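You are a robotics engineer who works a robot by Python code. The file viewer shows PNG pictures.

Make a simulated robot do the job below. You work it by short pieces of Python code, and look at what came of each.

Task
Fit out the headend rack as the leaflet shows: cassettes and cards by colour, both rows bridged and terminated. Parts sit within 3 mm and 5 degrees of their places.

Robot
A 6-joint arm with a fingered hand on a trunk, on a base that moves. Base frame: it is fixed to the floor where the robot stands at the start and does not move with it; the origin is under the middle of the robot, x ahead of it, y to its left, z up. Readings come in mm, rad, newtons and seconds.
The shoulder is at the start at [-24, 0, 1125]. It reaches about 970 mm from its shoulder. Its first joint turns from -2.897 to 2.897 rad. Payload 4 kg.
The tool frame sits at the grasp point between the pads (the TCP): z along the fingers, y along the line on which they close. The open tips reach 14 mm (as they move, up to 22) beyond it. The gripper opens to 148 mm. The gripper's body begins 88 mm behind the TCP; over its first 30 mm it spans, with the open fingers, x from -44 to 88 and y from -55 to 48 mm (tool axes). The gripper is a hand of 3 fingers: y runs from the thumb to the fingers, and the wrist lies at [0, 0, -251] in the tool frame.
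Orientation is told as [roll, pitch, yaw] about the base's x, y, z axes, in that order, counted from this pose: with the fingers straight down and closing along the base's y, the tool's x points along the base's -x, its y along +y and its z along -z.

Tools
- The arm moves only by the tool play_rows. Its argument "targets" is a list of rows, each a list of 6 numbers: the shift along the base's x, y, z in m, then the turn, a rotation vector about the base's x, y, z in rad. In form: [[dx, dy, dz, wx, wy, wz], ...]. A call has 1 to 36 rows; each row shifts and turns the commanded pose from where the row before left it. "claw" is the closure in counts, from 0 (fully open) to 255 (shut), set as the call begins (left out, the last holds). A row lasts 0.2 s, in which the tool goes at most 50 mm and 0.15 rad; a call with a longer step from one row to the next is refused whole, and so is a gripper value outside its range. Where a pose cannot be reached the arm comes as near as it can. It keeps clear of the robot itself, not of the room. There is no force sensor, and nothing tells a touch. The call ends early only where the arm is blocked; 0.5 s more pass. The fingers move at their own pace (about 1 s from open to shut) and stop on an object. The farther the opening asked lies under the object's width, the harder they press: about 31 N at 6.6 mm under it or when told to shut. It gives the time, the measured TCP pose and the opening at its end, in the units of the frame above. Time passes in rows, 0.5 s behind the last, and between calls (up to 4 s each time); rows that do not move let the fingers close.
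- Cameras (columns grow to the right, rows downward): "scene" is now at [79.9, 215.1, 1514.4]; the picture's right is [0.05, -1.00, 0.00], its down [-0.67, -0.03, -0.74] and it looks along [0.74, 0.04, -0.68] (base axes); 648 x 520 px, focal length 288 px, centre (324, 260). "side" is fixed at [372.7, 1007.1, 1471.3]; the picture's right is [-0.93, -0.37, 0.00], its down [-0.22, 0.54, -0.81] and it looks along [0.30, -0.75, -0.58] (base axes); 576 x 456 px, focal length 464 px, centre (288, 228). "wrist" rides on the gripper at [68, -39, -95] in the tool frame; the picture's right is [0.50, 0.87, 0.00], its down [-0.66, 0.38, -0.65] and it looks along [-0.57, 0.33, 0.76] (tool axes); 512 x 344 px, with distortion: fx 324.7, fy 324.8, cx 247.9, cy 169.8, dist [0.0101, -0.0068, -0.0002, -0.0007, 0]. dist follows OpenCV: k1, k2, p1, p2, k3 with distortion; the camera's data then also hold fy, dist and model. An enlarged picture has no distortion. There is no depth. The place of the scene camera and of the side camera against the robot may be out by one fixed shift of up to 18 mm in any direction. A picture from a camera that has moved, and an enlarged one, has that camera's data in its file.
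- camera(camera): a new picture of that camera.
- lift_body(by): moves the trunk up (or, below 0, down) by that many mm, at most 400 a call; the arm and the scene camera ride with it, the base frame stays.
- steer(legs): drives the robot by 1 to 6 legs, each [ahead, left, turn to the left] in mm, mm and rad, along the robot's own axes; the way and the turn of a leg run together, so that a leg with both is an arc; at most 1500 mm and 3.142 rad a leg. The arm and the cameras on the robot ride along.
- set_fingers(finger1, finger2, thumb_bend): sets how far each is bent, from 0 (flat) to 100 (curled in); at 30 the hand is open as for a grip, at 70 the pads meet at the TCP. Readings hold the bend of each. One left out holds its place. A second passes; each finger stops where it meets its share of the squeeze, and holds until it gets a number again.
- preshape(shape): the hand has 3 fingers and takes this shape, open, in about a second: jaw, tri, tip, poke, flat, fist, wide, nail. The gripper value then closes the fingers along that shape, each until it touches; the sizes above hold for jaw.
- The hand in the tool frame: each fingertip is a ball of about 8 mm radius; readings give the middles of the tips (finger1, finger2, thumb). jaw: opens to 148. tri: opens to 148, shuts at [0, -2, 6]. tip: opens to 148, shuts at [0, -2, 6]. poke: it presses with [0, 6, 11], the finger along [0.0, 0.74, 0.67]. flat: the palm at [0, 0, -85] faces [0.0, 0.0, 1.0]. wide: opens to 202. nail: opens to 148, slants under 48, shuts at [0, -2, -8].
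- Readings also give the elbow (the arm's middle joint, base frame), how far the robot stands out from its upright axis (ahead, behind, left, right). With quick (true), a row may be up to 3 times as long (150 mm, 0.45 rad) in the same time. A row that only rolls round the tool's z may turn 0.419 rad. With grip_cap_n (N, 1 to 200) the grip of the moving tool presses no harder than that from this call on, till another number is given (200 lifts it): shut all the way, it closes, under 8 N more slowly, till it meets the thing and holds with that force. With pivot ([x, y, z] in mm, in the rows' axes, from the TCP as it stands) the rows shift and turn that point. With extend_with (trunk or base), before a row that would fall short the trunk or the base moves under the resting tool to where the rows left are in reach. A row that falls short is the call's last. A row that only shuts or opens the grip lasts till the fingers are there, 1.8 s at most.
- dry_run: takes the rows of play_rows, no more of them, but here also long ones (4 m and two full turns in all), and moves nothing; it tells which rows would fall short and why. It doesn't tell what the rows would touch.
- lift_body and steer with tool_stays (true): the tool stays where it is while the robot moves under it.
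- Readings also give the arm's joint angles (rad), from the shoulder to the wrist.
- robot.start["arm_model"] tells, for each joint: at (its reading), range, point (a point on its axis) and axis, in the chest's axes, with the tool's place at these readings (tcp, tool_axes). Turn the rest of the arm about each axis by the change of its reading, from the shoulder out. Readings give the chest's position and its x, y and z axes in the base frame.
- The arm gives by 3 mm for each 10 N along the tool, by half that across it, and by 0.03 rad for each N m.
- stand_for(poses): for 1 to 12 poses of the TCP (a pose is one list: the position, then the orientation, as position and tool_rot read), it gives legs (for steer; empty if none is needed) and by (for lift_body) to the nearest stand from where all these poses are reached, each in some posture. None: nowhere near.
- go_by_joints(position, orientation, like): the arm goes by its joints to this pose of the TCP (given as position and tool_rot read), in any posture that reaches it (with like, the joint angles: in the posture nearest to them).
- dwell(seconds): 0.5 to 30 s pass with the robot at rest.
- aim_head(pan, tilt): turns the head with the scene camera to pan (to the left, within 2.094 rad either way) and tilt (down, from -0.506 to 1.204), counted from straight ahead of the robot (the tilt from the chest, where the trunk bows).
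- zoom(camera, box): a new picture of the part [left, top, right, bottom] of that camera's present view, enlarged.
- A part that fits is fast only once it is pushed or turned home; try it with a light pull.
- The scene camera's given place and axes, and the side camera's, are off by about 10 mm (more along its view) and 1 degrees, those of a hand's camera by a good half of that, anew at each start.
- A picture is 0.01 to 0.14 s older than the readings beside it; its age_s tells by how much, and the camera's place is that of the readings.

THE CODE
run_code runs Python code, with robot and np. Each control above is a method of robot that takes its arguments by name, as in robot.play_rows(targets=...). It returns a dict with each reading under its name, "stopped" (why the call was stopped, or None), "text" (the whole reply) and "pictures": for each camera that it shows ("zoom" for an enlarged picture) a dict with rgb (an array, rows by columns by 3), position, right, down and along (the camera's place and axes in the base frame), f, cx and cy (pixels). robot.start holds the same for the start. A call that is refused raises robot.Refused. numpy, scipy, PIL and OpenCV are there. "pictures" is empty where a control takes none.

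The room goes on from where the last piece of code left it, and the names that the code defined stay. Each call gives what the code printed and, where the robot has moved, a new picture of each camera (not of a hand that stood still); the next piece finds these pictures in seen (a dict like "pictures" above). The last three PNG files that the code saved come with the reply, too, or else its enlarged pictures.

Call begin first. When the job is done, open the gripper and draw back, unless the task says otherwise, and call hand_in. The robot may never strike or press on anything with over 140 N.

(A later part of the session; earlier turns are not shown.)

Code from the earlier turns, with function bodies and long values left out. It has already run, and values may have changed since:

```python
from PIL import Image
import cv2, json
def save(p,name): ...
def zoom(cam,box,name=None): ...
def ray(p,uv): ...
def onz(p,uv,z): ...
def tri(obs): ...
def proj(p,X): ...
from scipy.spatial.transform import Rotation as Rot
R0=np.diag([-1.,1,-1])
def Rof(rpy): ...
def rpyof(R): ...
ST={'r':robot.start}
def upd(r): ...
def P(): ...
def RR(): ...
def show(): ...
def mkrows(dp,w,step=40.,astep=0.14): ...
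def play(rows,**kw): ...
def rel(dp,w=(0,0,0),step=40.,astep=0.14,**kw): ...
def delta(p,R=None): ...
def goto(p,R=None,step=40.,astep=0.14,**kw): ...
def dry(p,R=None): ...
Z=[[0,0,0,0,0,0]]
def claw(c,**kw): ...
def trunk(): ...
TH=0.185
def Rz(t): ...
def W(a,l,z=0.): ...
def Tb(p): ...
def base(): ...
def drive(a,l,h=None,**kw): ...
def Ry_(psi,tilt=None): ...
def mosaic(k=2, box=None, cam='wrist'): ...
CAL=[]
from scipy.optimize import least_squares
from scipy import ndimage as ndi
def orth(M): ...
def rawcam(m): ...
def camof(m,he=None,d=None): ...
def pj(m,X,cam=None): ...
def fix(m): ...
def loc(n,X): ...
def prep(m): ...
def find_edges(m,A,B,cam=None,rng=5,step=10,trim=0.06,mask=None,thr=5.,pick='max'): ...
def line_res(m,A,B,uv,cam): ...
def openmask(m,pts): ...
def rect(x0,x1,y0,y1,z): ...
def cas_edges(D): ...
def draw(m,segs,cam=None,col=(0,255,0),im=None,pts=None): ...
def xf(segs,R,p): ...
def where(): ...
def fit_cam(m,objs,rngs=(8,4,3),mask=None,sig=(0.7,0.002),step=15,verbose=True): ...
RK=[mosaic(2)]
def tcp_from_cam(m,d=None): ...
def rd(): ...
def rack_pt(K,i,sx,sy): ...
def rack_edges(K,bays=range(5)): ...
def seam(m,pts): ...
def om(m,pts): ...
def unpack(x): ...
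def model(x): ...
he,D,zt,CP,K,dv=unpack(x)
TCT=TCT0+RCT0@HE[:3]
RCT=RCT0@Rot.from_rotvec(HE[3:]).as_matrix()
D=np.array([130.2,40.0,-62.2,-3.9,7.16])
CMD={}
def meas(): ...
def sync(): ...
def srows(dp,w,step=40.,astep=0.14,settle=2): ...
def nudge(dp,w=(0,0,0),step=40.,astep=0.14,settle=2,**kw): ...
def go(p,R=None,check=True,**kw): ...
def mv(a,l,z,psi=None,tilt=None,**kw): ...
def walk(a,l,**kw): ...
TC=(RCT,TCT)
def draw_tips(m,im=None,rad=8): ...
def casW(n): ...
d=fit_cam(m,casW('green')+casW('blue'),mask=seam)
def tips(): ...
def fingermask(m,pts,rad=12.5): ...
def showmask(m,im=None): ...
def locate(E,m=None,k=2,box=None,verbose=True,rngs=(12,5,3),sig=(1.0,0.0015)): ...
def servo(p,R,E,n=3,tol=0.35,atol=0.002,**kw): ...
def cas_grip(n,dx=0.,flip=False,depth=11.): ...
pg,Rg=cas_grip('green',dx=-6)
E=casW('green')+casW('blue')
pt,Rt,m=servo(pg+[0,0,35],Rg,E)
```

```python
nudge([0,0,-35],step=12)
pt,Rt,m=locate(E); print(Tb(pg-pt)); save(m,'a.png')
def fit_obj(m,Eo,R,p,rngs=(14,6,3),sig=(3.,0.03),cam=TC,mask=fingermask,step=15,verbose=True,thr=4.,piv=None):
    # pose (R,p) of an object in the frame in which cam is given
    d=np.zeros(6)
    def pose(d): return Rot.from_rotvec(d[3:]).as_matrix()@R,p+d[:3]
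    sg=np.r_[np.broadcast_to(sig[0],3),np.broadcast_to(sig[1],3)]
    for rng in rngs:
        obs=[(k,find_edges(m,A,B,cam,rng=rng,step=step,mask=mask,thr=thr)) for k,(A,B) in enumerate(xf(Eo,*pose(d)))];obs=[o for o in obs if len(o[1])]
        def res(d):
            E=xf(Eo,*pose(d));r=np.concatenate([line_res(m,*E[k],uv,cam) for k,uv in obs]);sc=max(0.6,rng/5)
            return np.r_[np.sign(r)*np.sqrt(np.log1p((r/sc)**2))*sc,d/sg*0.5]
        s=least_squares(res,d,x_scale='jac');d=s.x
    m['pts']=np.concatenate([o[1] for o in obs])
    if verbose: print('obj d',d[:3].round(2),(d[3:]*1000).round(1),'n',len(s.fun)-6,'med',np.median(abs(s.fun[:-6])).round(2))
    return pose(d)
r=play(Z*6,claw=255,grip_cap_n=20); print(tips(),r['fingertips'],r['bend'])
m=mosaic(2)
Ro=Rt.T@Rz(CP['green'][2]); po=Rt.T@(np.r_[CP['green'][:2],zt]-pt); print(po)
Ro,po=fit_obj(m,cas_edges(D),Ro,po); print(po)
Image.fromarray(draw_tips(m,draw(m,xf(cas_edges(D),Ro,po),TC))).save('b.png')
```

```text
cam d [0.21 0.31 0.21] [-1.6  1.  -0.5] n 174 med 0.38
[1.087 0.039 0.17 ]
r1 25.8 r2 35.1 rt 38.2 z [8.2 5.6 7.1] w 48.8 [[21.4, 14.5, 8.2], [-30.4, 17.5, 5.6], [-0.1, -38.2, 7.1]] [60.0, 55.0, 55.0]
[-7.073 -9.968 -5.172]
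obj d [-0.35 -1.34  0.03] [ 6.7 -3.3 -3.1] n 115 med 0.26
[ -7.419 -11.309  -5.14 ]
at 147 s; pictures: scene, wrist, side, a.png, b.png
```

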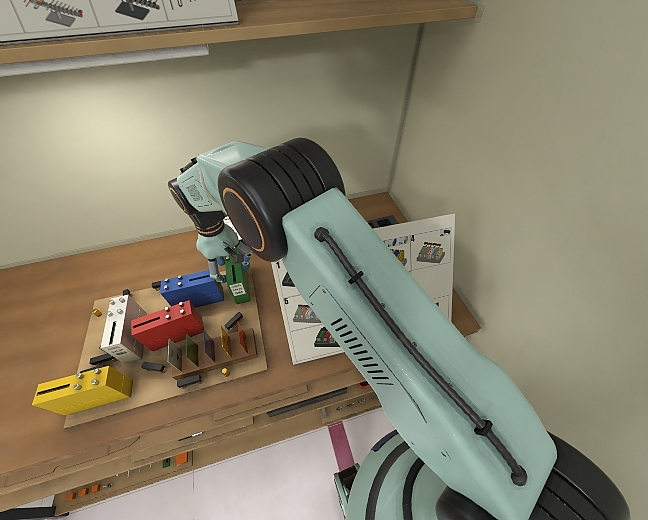

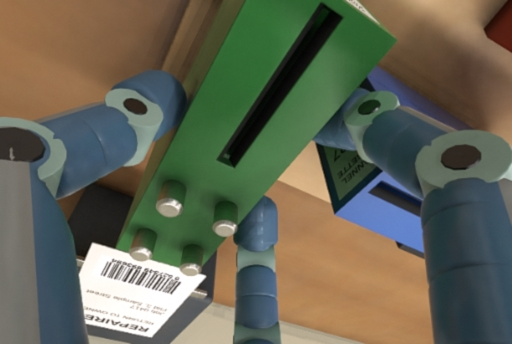

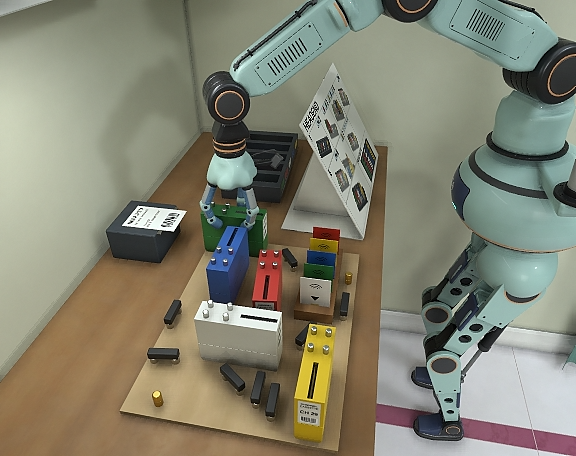

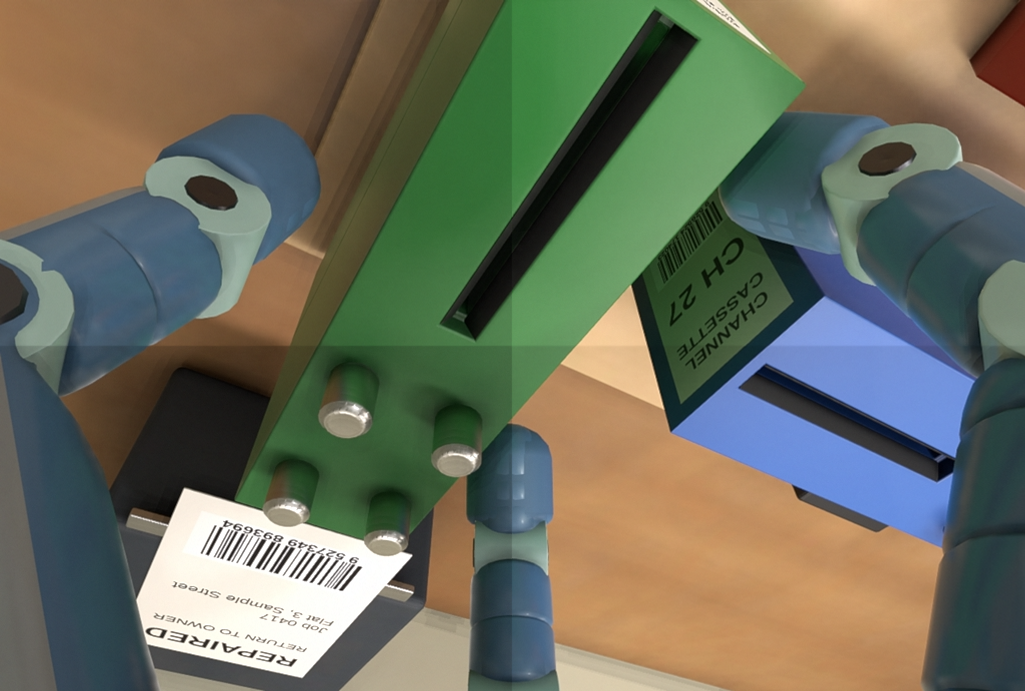

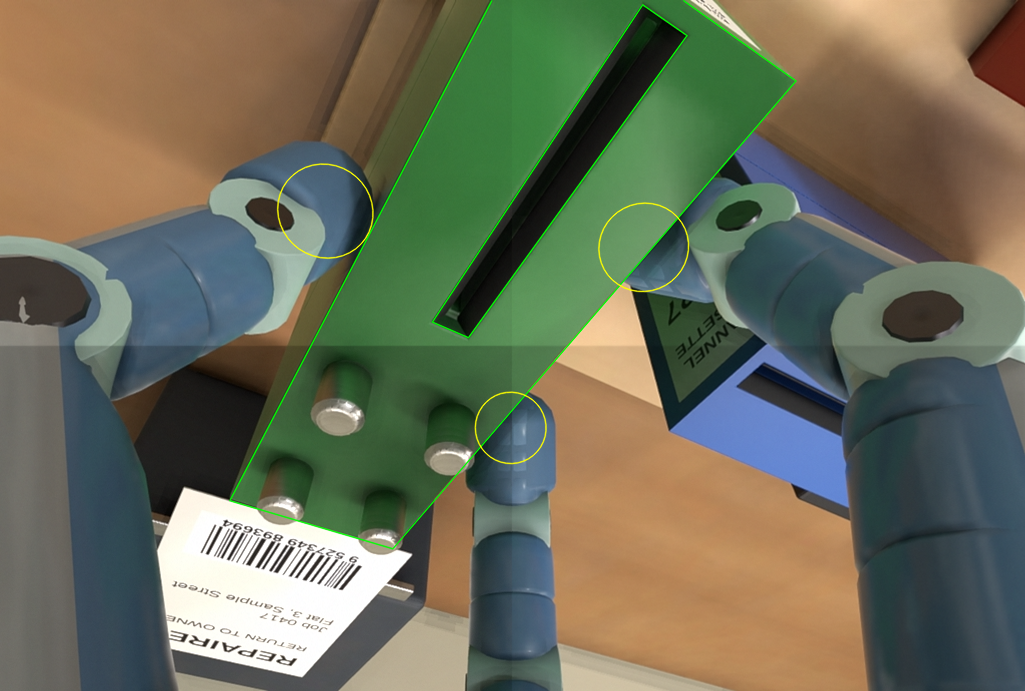

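```python
def inhand(Eo,Ro,po,name=None,k=2,**kw):
    m=mosaic(k); Ro,po=fit_obj(m,Eo,Ro,po,**kw)
    print('in hand',po.round(2),(rpyof(Ro@np.diag([-1.,1,-1])@R0@R0) if False else Rot.from_matrix(Ro@R0).as_rotvec()*1000).round(1),ST['r']['fingertips'])
    if name: Image.fromarray(draw_tips(m,draw(m,xf(Eo,Ro,po),TC))).save(name)
    return Ro,po,m
upd(robot.dwell(seconds=1.5))
Ro,po,m=inhand(cas_edges(D),Ro,po)
nudge([0,0,12],step=6)
Ro,po,m=inhand(cas_edges(D),Ro,po)
upd(robot.dwell(seconds=3))
Ro,po,m=inhand(cas_edges(D),Ro,po,'a.png')
zoom('side',[180,160,290,270],'b.png')
```

```text
obj d [-1.   -0.32 -0.09] [ 74.8 -26.5  -4.2] n 36 med 0.69
in hand [ -8.42 -11.62  -5.23] [ 79.3 -33.1  -7.9] [[2.0, 11.8, 1.8], [-12.5, 10.7, 0.8], [-0.8, -37.3, 5.9]]
obj d [-1.18  0.03  1.89] [-48.1 -68.5  23.2] n 38 med 0.51
in hand [ -9.61 -11.59  -3.34] [  31.8 -100.9   18.8] [[3.1, 11.3, 1.9], [-13.6, 8.5, 1.9], [0.2, -40.3, 5.4]]
obj d [-0.33  1.43  5.58] [ 11.8 -91.9  18.5] n 41 med 0.56
in hand [ -9.94 -10.16   2.24] [  43.7 -192.6   38.2] [[2.7, 11.3, 2.8], [-13.6, 8.5, 1.9], [0.2, -40.3, 5.4]]
at 153 s; pictures: scene, wrist, side, a.png, b.png
```

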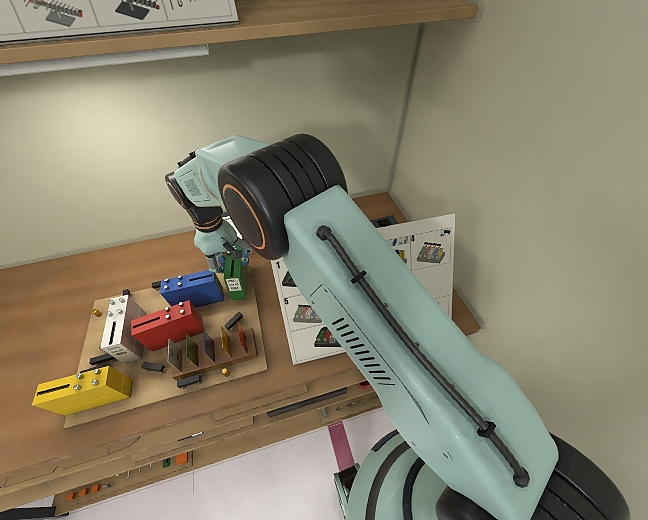

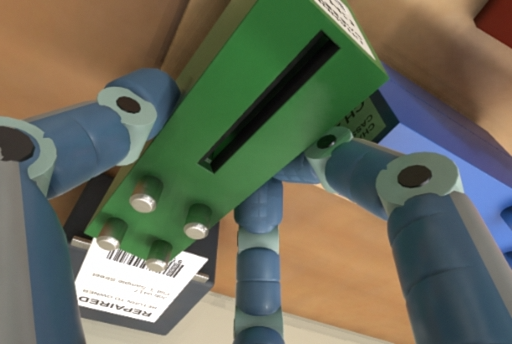

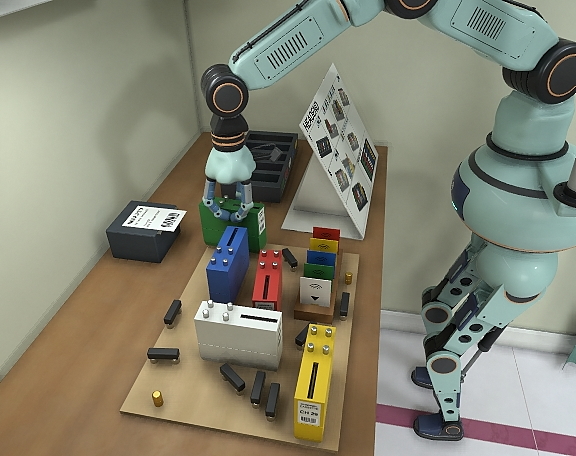

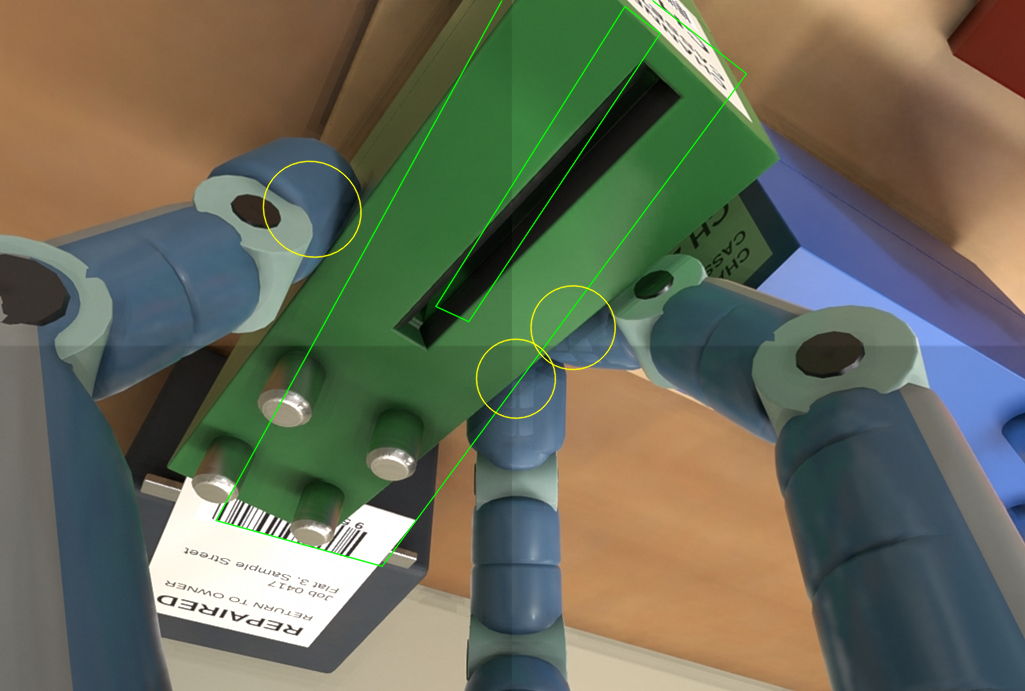

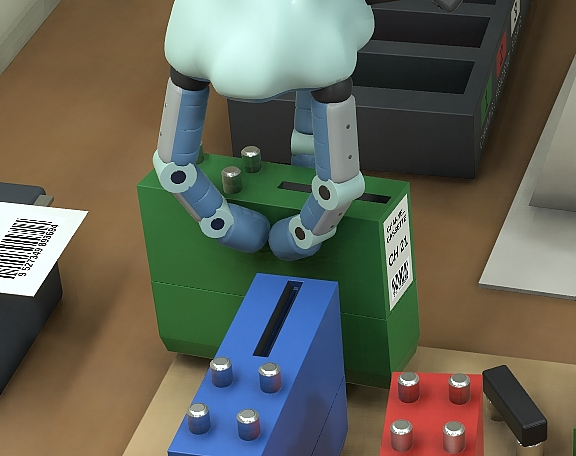

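```python
def pnp(m,X,uv,R,p,cam=TC):
    X=np.array(X,float);uv=np.array(uv,float)
    def f(d): return np.r_[(pj(m,X@(Rot.from_rotvec(d[3:]).as_matrix()@R).T+p+d[:3],cam)-uv).ravel(),d[:3]/30,d[3:]/0.3]
    s=least_squares(f,np.zeros(6),x_scale='jac');d=s.x;print('pnp rms',np.std(s.fun[:-6]))
    return Rot.from_rotvec(d[3:]).as_matrix()@R,p+d[:3]
Ro,po=pnp(m,[(-65,20,0),(65,-20,0),(-62.2,-3.6,0),(-62.2,3.6,0),(-3.9,-3.6,0),(-3.9,3.6,0)],[(778,157),(167,466),(643,61),(682,97),(392,329),(428,349)],R0.copy(),np.array([-7,-10,-5.]))
Ro,po=fit_obj(m,cas_edges(D),Ro,po,rngs=(5,3))
pt,Rt=meas(); Rw=Rt@Ro; pw=pt+Rt@po
print(po,Tb(pw),Tb(Rot.from_matrix(Rw@Rz(-TH)).as_rotvec()))
HC=95.
print([Tb(pw+Rw@np.array([sx*65,sy*20,-HC])).round(1) for sx in (-1,1) for sy in (-1,1)])
Image.fromarray(draw(m,xf(cas_edges(D),Ro,po),TC)).save('a.png')
zoom('side',[190,185,286,265],'b.png')
```

```text
pnp rms 0.8345160161390051
obj d [-0.12  0.24  0.58] [-54.9 -16.4   3.8] n 118 med 0.31
[-11.898 -17.155  -5.411] [820.812 161.05  939.684] [ 0.078  0.049 -0.14 ]
[array([749.6, 157.9, 847.1]), array([755.3, 197.4, 850.1]), array([878.2, 140.1, 840.1]), array([883.9, 179.5, 843.1])]
at 153 s; pictures: a.png, b.png
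```

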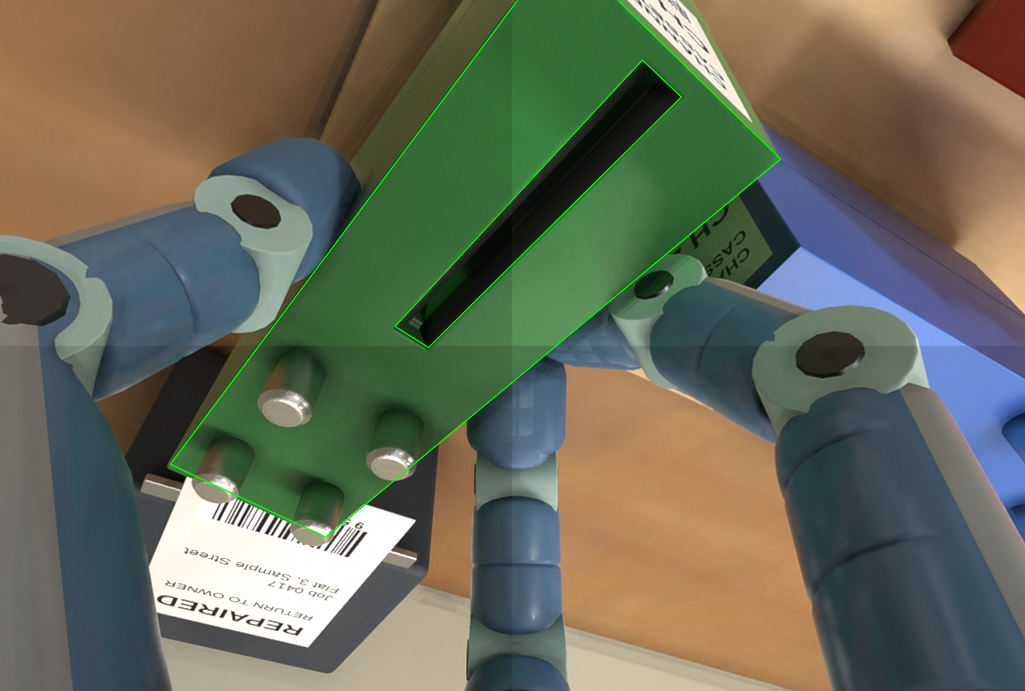

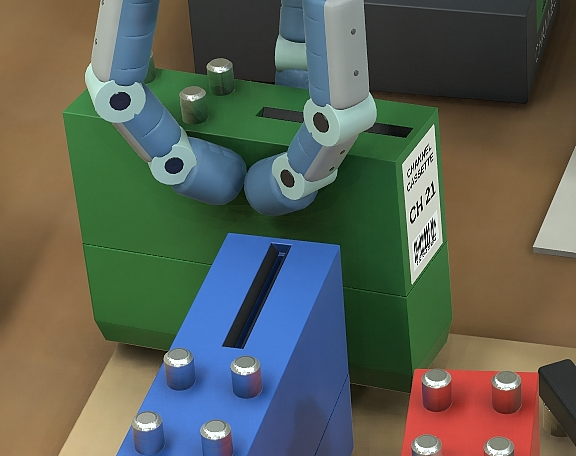

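```python
def place_pose(Rw,pw,Ro,po):
    R=Rw@Ro.T; return pw-R@po,R
pd_,Rd=place_pose(Rz(TH),W(812,165,zt+6),Ro,po)
pt,Rt=meas()
nudge(pd_-pt,Rot.from_matrix(Rd@Rt.T).as_rotvec(),step=5,astep=0.04)
Ro,po,m=inhand(cas_edges(D),Ro,po,rngs=(14,6,3))
pt,Rt=meas(); Rw=Rt@Ro; pw=pt+Rt@po; print(Tb(pw),Tb(Rot.from_matrix(Rw@Rz(-TH)).as_rotvec()))
nudge([0,0,zt-0.7-pw[2]],step=3)
Ro,po,m=inhand(cas_edges(D),Ro,po,rngs=(14,6,3))
pt,Rt=meas(); Rw=Rt@Ro; pw=pt+Rt@po; print(Tb(pw),Tb(Rot.from_matrix(Rw@Rz(-TH)).as_rotvec()))
r=upd(robot.set_fingers(finger1=52,finger2=52)); print(r['fingertips'],r['bend'])
upd(robot.dwell(seconds=1)); print(tips())
r=upd(robot.set_fingers(finger1=48,finger2=48,thumb_bend=48)); print(r['fingertips'],r['bend'],r['shape'])
Ro,po,m=inhand(cas_edges(D),Ro,po,'a.png',rngs=(25,14,6,3))
```

```text
obj d [ 0.87 -0.37 -1.34] [37.9 10.4 -6.6] n 118 med 0.29
in hand [-11.03 -17.52  -6.75] [-37.1  54.  133.1] [[2.7, 11.3, 2.8], [-13.6, 8.5, 1.9], [0.2, -40.3, 5.4]]
[811.51  165.099 933.747] [-0.044  0.001  0.007]
obj d [-0.12 -0.29 -0.22] [-4.7  3.4  2.3] n 119 med 0.29
in hand [-11.15 -17.81  -6.97] [-41.6  57.7 135.3] [[3.1, 9.5, 2.3], [-13.6, 8.5, 1.9], [0.2, -40.3, 5.4]]
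[810.819 164.098 927.466] [-0.039  0.003  0.005]
[[22.0, 20.4, 1.4], [-35.9, 20.8, -0.2], [0.1, -41.1, 6.1]] [60.0, 54.0, 52.0]
r1 42.2 r2 43.8 rt 41.4 z [ 3.5 -0.3  6.4] w 61.4
[[41.5, 24.6, 6.3], [-42.5, 24.3, 6.5], [0.4, -49.3, 6.2]] [48.0, 48.0, 48.0] fingers
obj d [-0.1   0.03 -2.79] [-24.4  -6.1 -19.7] n 137 med 0.15
in hand [-11.25 -17.78  -9.76] [-65.8  53.7 114.8] [[41.5, 24.6, 6.3], [-42.5, 24.3, 6.5], [0.4, -49.3, 6.2]]
at 160 s; pictures: scene, wrist, side, a.png
```

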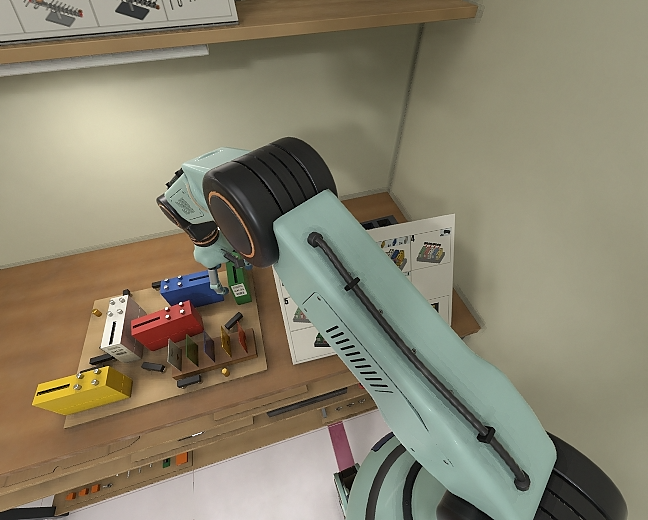

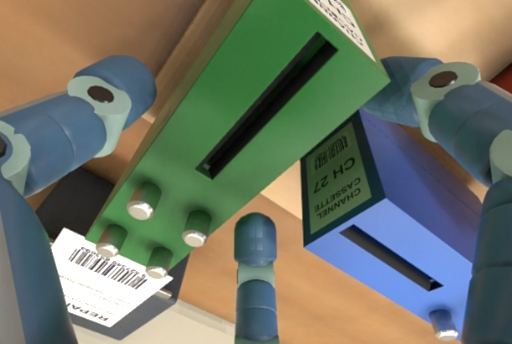

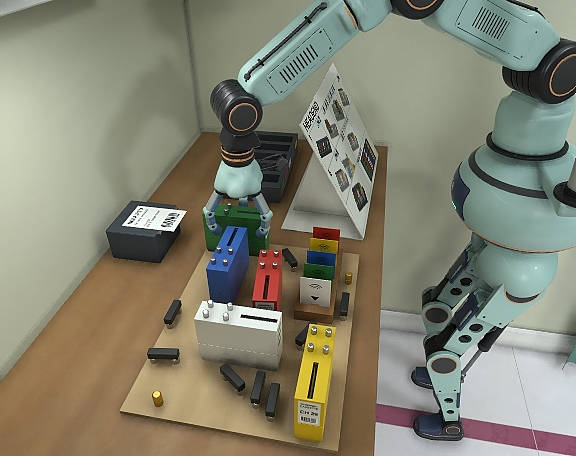

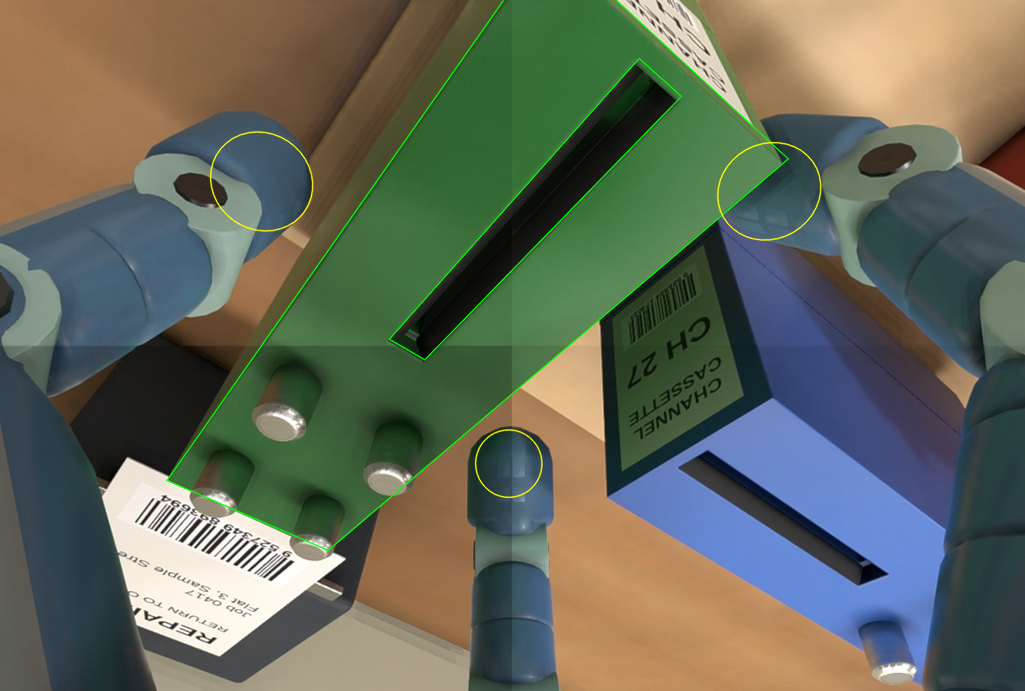

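```python
def refit_cas(n,m,others=()):
    if others: m['d']=fit_cam(m,sum([casW(o) for o in others],[]),rngs=(8,4,3),mask=fingermask,sig=(0.7,0.0013))
    cam=camof(m,None,m.get('d'))
    R,p=fit_obj(m,cas_edges(D),Rz(CP[n][2]),np.r_[CP[n][:2],zt],rngs=(20,8,3),sig=([5,5,0.02],[1e-4,1e-4,0.05]),cam=cam)
    CP[n]=np.r_[p[:2],np.arctan2(R[1,0],R[0,0])]; print(n,Tb(p),CP[n][2]-TH)
pt,Rt=meas(); Rw=Rt@Ro; pw=pt+Rt@po; CP['green']=np.r_[pw[:2],np.arctan2(Rw[1,0],Rw[0,0])]; print(Tb(pw),CP['green'][2]-TH)
nudge([0,0,35],step=12)
claw(116); play(Z*3); print(ST['r']['shape'],tips())
pg,Rg=cas_grip('green',dx=-3)
go(pg+[0,0,35],Rg)
m=mosaic(2); refit_cas('green',m,['blue'])
pg,Rg=cas_grip('green',dx=-3)
E=casW('green')+casW('blue')
pt,Rt,m=servo(pg+[0,0,35],Rg,E,n=2,tol=0.6,atol=0.004)
Image.fromarray(draw(m,E,camof(m,None,m['d']))).save('a.png')
```

```text
[810.172 164.365 926.638] 0.026247427385838018
tip r1 48.2 r2 49.0 rt 49.3 z [6.3 6.5 6.2] w 81.6
cam d [ 1.29 -0.2   0.35] [ 0.2 -0.6 -0.7] n 48 med 0.13
obj d [ 2.53  1.05 -0.01] [-0.  -0.   2.4] n 101 med 0.45
green [812.85  164.933 926.449] 0.028689094168138723
cam d [ 1.34 -0.31  0.69] [-0.   0.4 -0.4] n 148 med 0.35
 err [ 1.03 -0.55 -0.66] [ 0.5 -0.7  0.9]
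cam d [-0.37  0.62 -0.25] [ 0.3  1.2 -0.2] n 142 med 0.34
 err [-0.78 -0.01 -0.55] [ 1.8 -1.1  0.7]
cam d [ 0.78 -0.05 -0.29] [-0.2  0.8 -0.1] n 146 med 0.36
 err [ 0.27 -0.33  0.46] [0.2 0.1 0.5]
at 165 s; pictures: scene, wrist, side, a.png
```

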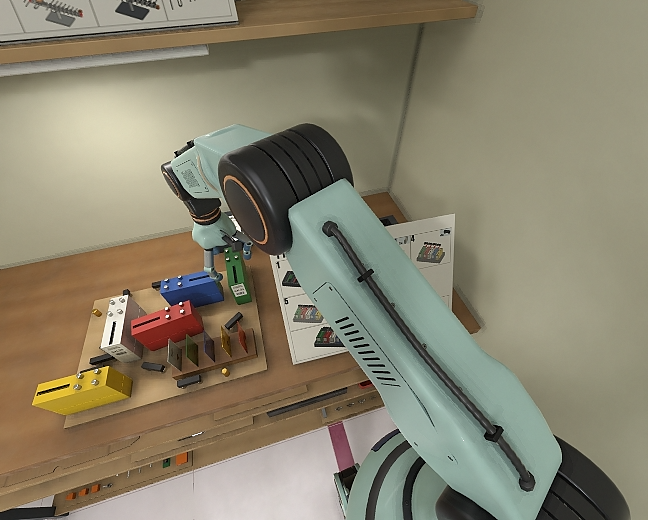

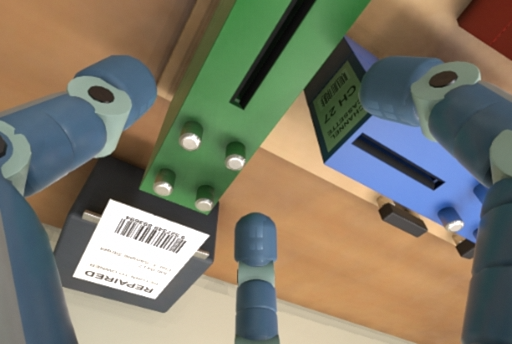

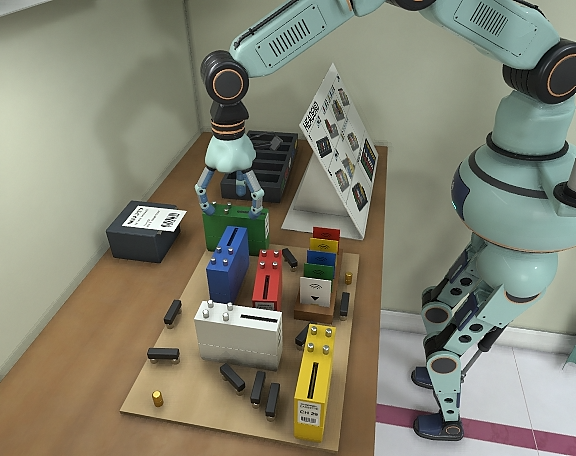

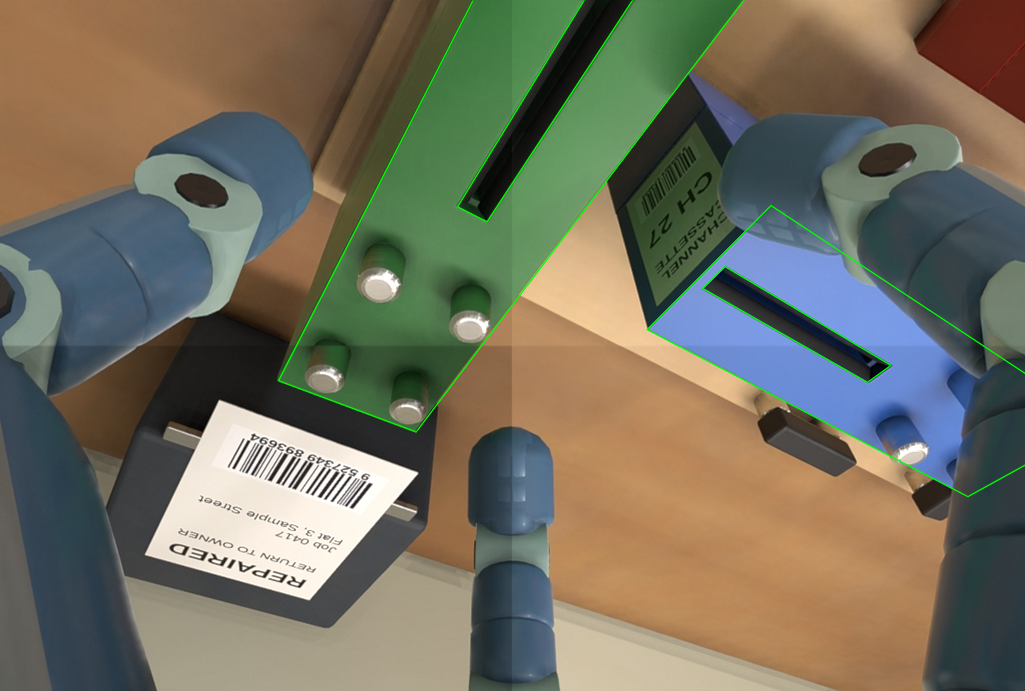

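```python
def onplane(m,uv,p0,n,cam=None):
    Rc,pc=camof(m) if cam is None else cam
    d=Rc@np.array([(uv[0]-m['cx'])/m['f'],(uv[1]-m['cy'])/m['f'],1]); return pc+d*((p0-pc)@n)/(d@n)
Rr=Rz(CP['red'][2]);pr=np.r_[CP['red'][:2],zt]
for uv in [(578,86),(250,3),(586,113)]: print(Rr.T@(onplane(CAL[5],uv,pr+Rr@[0,20,0],Rr[:,1],camof(CAL[5],None,dv[5]))-pr))
nudge([0,0,-35],step=12)
pt,Rt,m=locate(E); Ro=Rt.T@Rz(CP['green'][2]); po=Rt.T@(np.r_[CP['green'][:2],zt]-pt); print(po)
for c in [138,148,156,164]:
    r=play(Z*6,claw=c,grip_cap_n=20); print(c,tips(),r['fingertips'])
upd(robot.dwell(seconds=2)); print(tips(),ST['r']['fingertips'])
Ro,po,m=inhand(cas_edges(D),Ro,po,'a.png')
```

```text
[ 64.973  20.    -89.772]
[-64.501  20.    -54.476]
[ 65.255  20.    -60.109]
cam d [ 2.18 -0.6   0.11] [-0.8  0.7  2.1] n 179 med 0.4
[ -3.744 -10.974  -5.68 ]
138 r1 42.0 r2 41.7 rt 42.0 z [6.3 6.5 5.2] w 67.0 [[36.2, 21.2, 6.3], [-36.0, 21.1, 6.5], [0.3, -42.0, 5.2]]
148 r1 39.5 r2 38.9 rt 38.9 z [6.4 5.3 6.2] w 62.1 [[33.8, 20.4, 6.4], [-33.2, 20.2, 5.3], [-0.7, -38.9, 6.2]]
156 r1 37.4 r2 37.3 rt 36.0 z [5.6 5.6 6.9] w 58.4 [[32.0, 19.3, 5.6], [-32.2, 18.9, 5.6], [0.1, -36.0, 6.9]]
164 r1 32.7 r2 32.9 rt 36.0 z [5.4 4.7 6.9] w 55.0 [[28.7, 15.7, 5.4], [-28.6, 16.2, 4.7], [0.1, -36.0, 6.9]]
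r1 32.5 r2 32.9 rt 35.5 z [5.1 4.7 5.8] w 53.2 [[28.0, 16.5, 5.1], [-28.6, 16.2, 4.7], [0.0, -35.5, 5.8]]
obj d [ 0.68  1.12 -0.77] [-11.4 -30.9   2.5] n 114 med 0.45
in hand [-3.06 -9.86 -6.45] [-13.2 -32.    2.6] [[28.0, 16.5, 5.1], [-28.6, 16.2, 4.7], [0.0, -35.5, 5.8]]
at 176 s; pictures: scene, wrist, side, a.png
```

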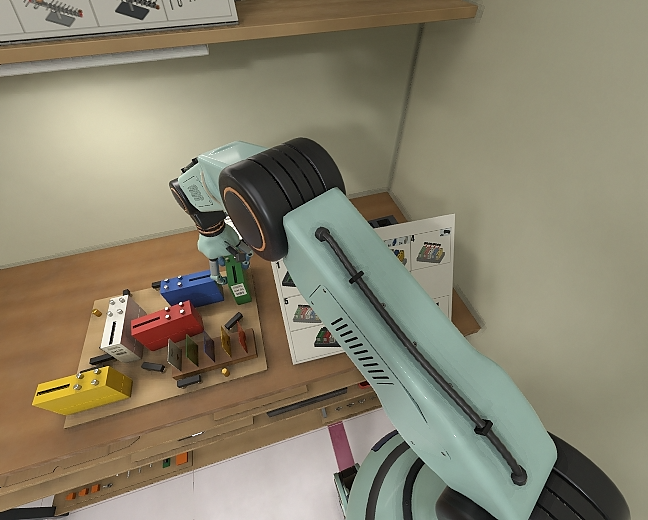

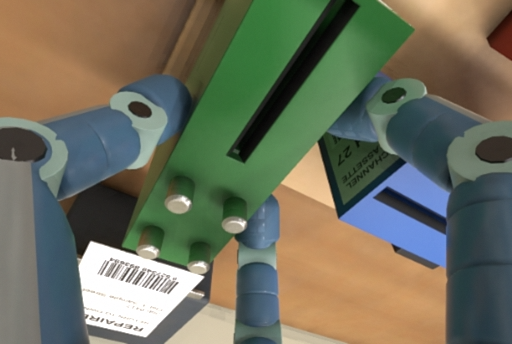

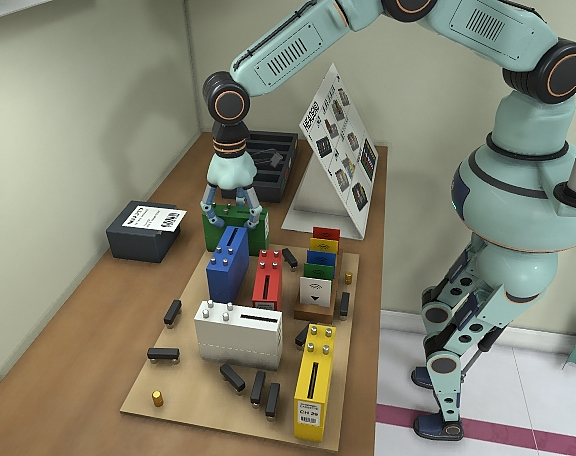

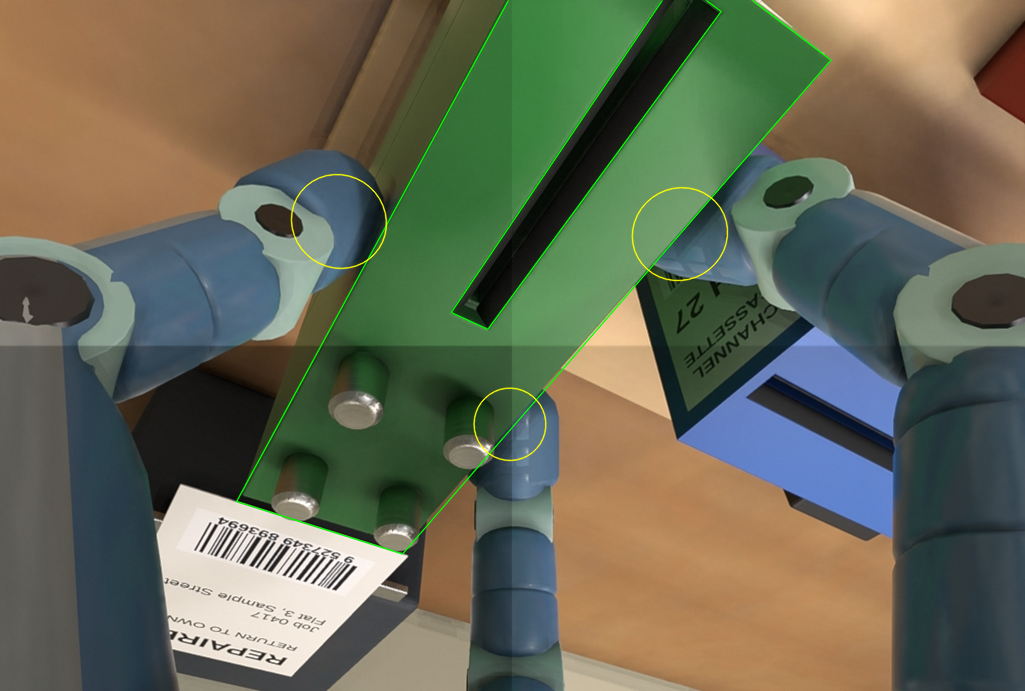

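```python
def find_edges(m,A,B,cam=None,rng=5,step=10,trim=0.06,mask=None,thr=5.,C=None):
    Rc,pc=camof(m) if cam is None else cam
    if ((A-pc)@Rc)[2]<15 or ((B-pc)@Rc)[2]<15: return np.zeros((0,2))
    a,b=pj(m,np.array([A,B]),(Rc,pc)); Ln=np.linalg.norm(b-a)
    if Ln<6: return np.zeros((0,2))
    d=(b-a)/Ln;n=np.array([-d[1],d[0]]);N=int(min(80,max(4,Ln/step)))
    if C is not None and (pj(m,C,(Rc,pc))[0]-a)@n>0: n=-n
    pts=a+np.linspace(trim,1-trim,N)[:,None]*(b-a)
    im=prep(m);H_,W_=im.shape[:2]
    ok=(pts[:,0]>rng+3)&(pts[:,0]<W_-rng-4)&(pts[:,1]>rng+3)&(pts[:,1]<H_-rng-4)
    pts=pts[ok]
    if mask is not None and len(pts): pts=pts[~mask(m,pts)]
    if not len(pts): return np.zeros((0,2))
    ss=np.arange(-rng-1,rng+1.01,0.5);tt=np.arange(-2,2.1,1.)
    G=pts[:,None,None,:]+ss[None,:,None,None]*n+tt[None,None,:,None]*d
    V=np.stack([ndi.map_coordinates(im[...,c],[G[...,1],G[...,0]],order=1,mode='nearest') for c in range(3)],-1).mean(2)
    g=np.linalg.norm(V[:,2:]-V[:,:-2],axis=-1);s2=ss[1:-1]
    out=[]
    for p,gg in zip(pts,g):
        loc_=[i for i in range(1,len(gg)-1) if gg[i]>=gg[i-1] and gg[i]>=gg[i+1] and gg[i]>thr]
        if not loc_: continue
        wgt=gg*np.exp(-0.5*(s2/(1.2*rng))**2); i=max(loc_,key=lambda i:wgt[i])
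        if C is not None:
            c=[j for j in loc_ if j<i-7 and gg[j]>max(1.6*thr,0.1*gg[i])]
            if c: i=c[0]
        den=gg[i-1]-2*gg[i]+gg[i+1]; off=0.5*(gg[i-1]-gg[i+1])/den if den<0 else 0
        out.append(p+n*(s2[i]+0.5*off))
    return np.array(out).reshape(-1,2)
def xf(segs,R,p): return [tuple(R@A+p for A in s) for s in segs]
def rectc(x0,x1,y0,y1,z,inside=True):
    out=[];c=np.array([(x0+x1)/2,(y0+y1)/2,z])
    for A,B in rect(x0,x1,y0,y1,z):
        M=(A+B)/2; u=(c-M)/np.linalg.norm(c-M); out.append((A,B,M+u*(1 if inside else -1)))
    return out
def cas_edges(D): return rectc(-D[0]/2,D[0]/2,-D[1]/2,D[1]/2,0)+rectc(D[2],D[3],-D[4]/2,D[4]/2,0,False)
def rack_edges(K,bays=range(5)):
    E=rectc(-K[4]/2,K[4]/2,-K[5]/2,K[5]/2,0)
    for i in bays: E+=rectc(-K[6]/2,K[6]/2,(2-i)*K[8]-K[7]/2,(2-i)*K[8]+K[7]/2,0,False)
    return xf(E,Rz(K[2]),np.array([K[0],K[1],K[3]]))
_draw=draw
def draw(m,segs,cam=None,col=(0,255,0),im=None,pts=None): return _draw(m,[s[:2] for s in segs],cam,col,im,pts)
def fe(m,s,cam,**kw): return find_edges(m,s[0],s[1],cam,C=s[2] if len(s)>2 else None,**kw)
def rob(r,sc): return np.sign(r)*np.sqrt(np.log1p((r/sc)**2))*sc
def fit_cam(m,objs,rngs=(8,4,3),mask=None,sig=(0.7,0.002),step=15,verbose=True,thr=4.):
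    d=np.zeros(6)
    for rng in rngs:
        cam=camof(m,None,d);obs=[(s,fe(m,s,cam,rng=rng,step=step,mask=mask,thr=thr)) for s in objs];obs=[o for o in obs if len(o[1])]
        def res(d):
            cam=camof(m,None,d);r=np.concatenate([line_res(m,s[0],s[1],uv,cam) for s,uv in obs])
            return np.r_[rob(r,max(0.6,rng/6)),d[:3]/sig[0],d[3:]/sig[1]]
        s=least_squares(res,d,x_scale='jac');d=s.x
    m['pts']=np.concatenate([o[1] for o in obs])
    if verbose: print('cam d',d[:3].round(2),(d[3:]*1000).round(1),'n',len(s.fun)-6,'med',np.median(abs(s.fun[:-6])).round(2))
    return d
def fit_obj(m,Eo,R,p,rngs=(14,6,3),sig=(3.,0.01),cam=TC,mask=fingermask,step=15,verbose=True,thr=4.):
    d=np.zeros(6)
    def pose(d): return Rot.from_rotvec(d[3:]).as_matrix()@R,p+d[:3]
    sg=np.r_[np.broadcast_to(sig[0],3),np.broadcast_to(sig[1],3)]
    for rng in rngs:
        obs=[(k,fe(m,s,cam,rng=rng,step=step,mask=mask,thr=thr)) for k,s in enumerate(xf(Eo,*pose(d)))];obs=[o for o in obs if len(o[1])]
        def res(d):
            E=xf(Eo,*pose(d));r=np.concatenate([line_res(m,E[k][0],E[k][1],uv,cam) for k,uv in obs])
            return np.r_[rob(r,max(0.6,rng/5)),d/sg*0.5]
        s=least_squares(res,d,x_scale='jac');d=s.x
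    m['pts']=np.concatenate([o[1] for o in obs])
    E=xf(Eo,*pose(d)); m['eres']=[(k,len(uv),round(float(np.median(line_res(m,E[k][0],E[k][1],uv,cam))),2)) for k,uv in obs]
    if verbose: print('obj d',d[:3].round(2),(d[3:]*1000).round(1),'n',len(s.fun)-6,'med',np.median(abs(s.fun[:-6])).round(2))
    return pose(d)
def held_edges(flip=False):
    s=1 if flip else -1
    return cas_edges(D)+[(np.array([-65,20.*s,-90]),np.array([65,20.*s,-90])),(np.array([-65*s,20.*s,-90]),np.array([-65*s,20.*s,0.]))]
Ro=Rt.T@Rz(CP['green'][2]); po=Rt.T@(np.r_[CP['green'][:2],zt]-pt)
Ro,po=fit_obj(m,held_edges(),Ro,po);print(po,Rot.from_matrix(Ro@R0).as_rotvec()*1000,m['eres'])
Image.fromarray(draw(m,xf(held_edges(),Ro,po),TC,pts=m['pts'])).save('a.png')
r=play(Z*8,claw=172); print(tips(),r['fingertips'])
upd(robot.dwell(seconds=3)); print(tips(),ST['r']['fingertips'])
Ro,po,m=inhand(held_edges(),Ro,po,'b.png'); print(m['eres'])
# bay floor height
print(tri([(fix(RK[7]),(607,157)),(fix(RK[6]),(318,0))])[0] if False else '',tri([(fix(RK[7]),(729,223)),(fix(RK[6]),(472,79)),(fix(RK[4]),(382,133)),(fix(RK[2]),(706,192))]))
```

```text
obj d [ 0.54  1.33 -0.06] [ 4.9 -5.9 -4.7] n 135 med 0.34
[-3.204 -9.641 -5.737] [ 3.128 -6.927 -4.496] [(0, 29, -0.4), (1, 6, -0.01), (2, 18, -0.05), (3, 6, 1.09), (4, 24, 0.91), (5, 4, 1.08), (6, 24, 0.23), (7, 1, -0.76), (8, 12, -0.09), (9, 11, 0.38)]
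r1 27.6 r2 27.3 rt 36.0 z [4.  3.1 5.7] w 51.0 [[23.5, 14.4, 4.0], [-23.2, 14.4, 3.1], [-0.4, -36.0, 5.7]]
r1 27.6 r2 27.3 rt 36.0 z [4.  3.1 5.7] w 51.5 [[23.5, 14.4, 4.0], [-23.2, 14.4, 3.1], [-0.4, -36.0, 5.7]]
obj d [ 0.   -2.04 -0.51] [-20.7   1.9   3.3] n 132 med 0.36
in hand [ -3.2  -11.69  -6.24] [-17.6  -5.1  -1.2] [[23.5, 14.4, 4.0], [-23.2, 14.4, 3.1], [-0.4, -36.0, 5.7]]
[(0, 27, -0.58), (1, 8, -0.0), (2, 19, -0.03), (3, 5, 0.28), (4, 22, 0.73), (5, 4, 1.22), (6, 24, 0.25), (8, 13, -0.02), (9, 10, 0.15)]
 (array([870.191, -32.271, 842.245]), [1.93, 0.48, 1.5, 0.55])
at 181 s; pictures: scene, wrist, side, a.png, b.png
```

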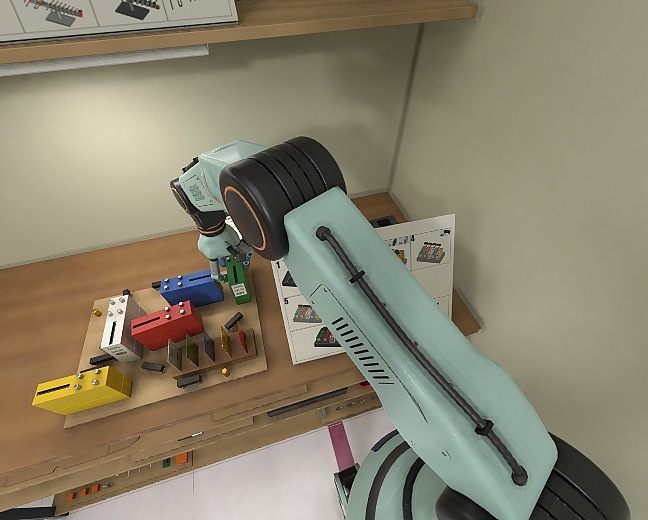

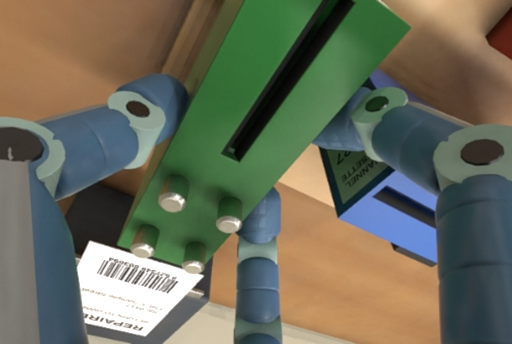

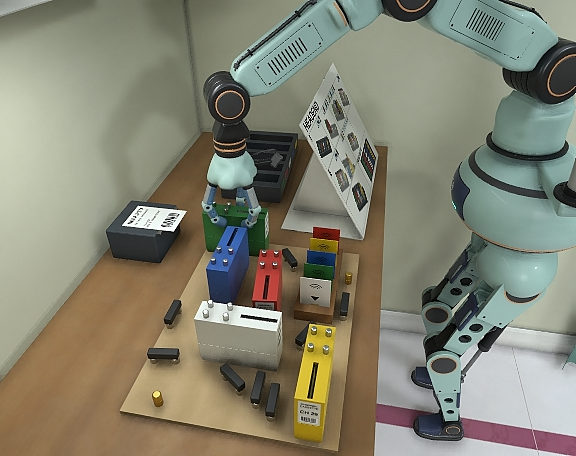

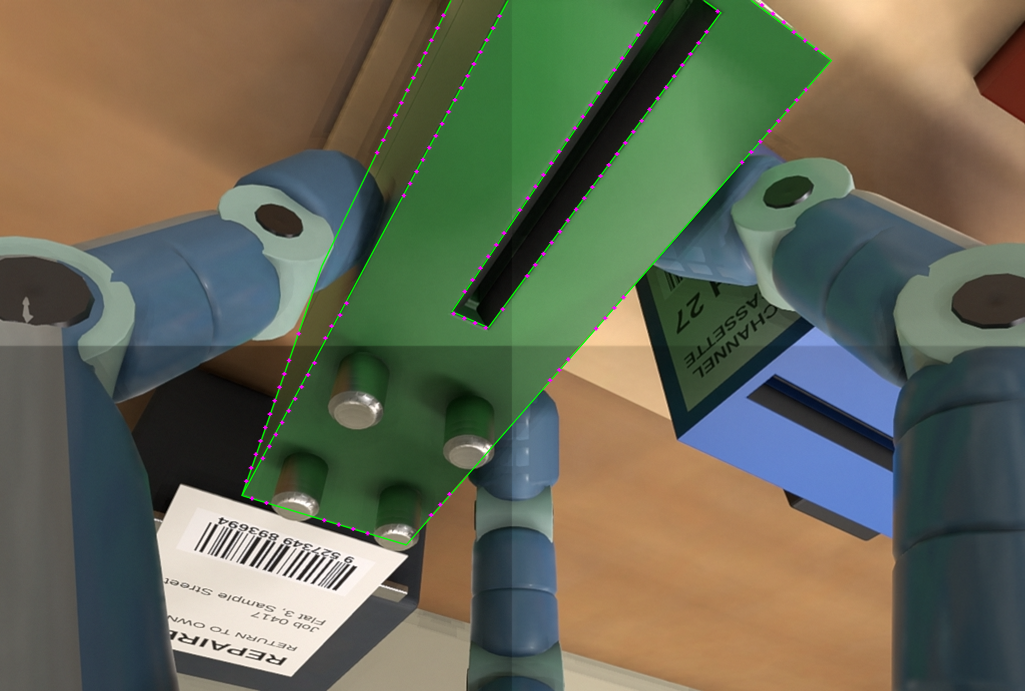

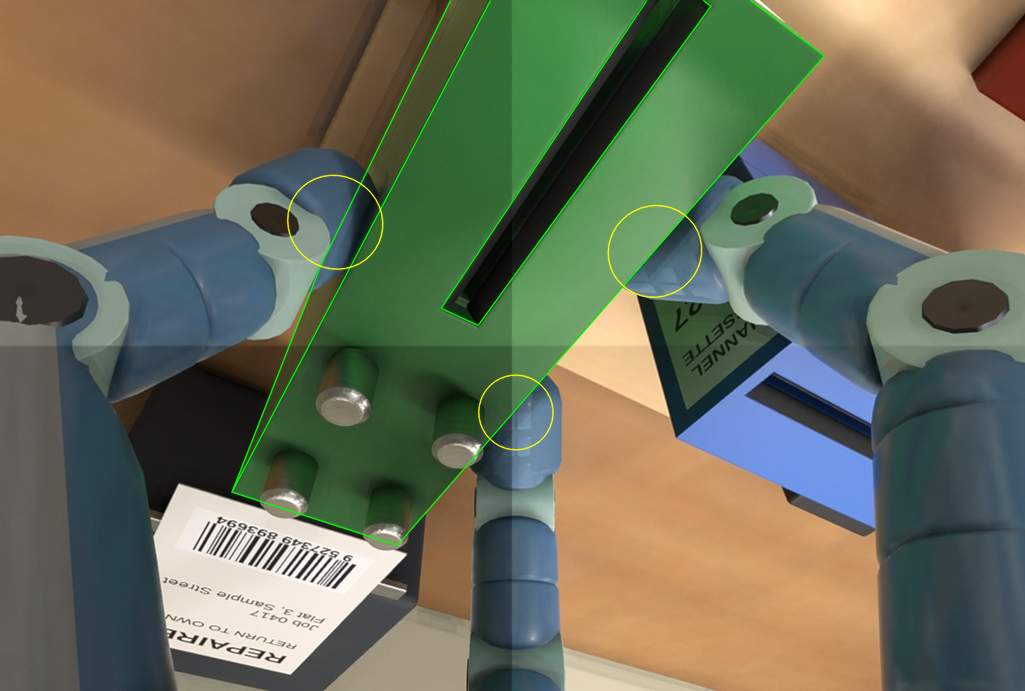

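```python
EH=held_edges()
nudge([0,0,12],step=5)
Ro,po,m=inhand(EH,Ro,po,rngs=(20,8,3))
upd(robot.dwell(seconds=4))
Ro,po,m=inhand(EH,Ro,po,'a.png')
for uvs in [[(RK[7],(745,232)),(RK[6],(504,96)),(RK[4],(363,156)),(RK[2],(680,177))],[(RK[7],(729,223)),(RK[6],(472,79)),(RK[4],(382,133)),(RK[2],(706,192))]]:
    X,e=tri([(fix(a),b) for a,b in uvs]);print(Tb(X),e)
```

```text
obj d [-0.19  0.55  1.27] [10.6 17.5 -1.5] n 136 med 0.35
in hand [ -3.39 -11.14  -4.97] [-7.  12.4 -2.6] [[20.7, 14.8, 4.0], [-21.0, 14.6, 3.6], [0.1, -37.4, 6.7]]
obj d [0.11 2.26 1.81] [ 19.3 -37.   13. ] n 124 med 0.48
in hand [-3.28 -8.87 -3.16] [ 12.3 -24.6  10.4] [[24.5, 16.1, 4.6], [-24.0, 17.2, 4.7], [-0.3, -35.1, 6.4]]
[ 849.697 -204.881  839.64 ] [0.44, 0.34, 0.26, 0.2]
[ 849.406 -191.789  842.245] [1.93, 0.48, 1.5, 0.55]
at 187 s; pictures: scene, wrist, side, a.png
```

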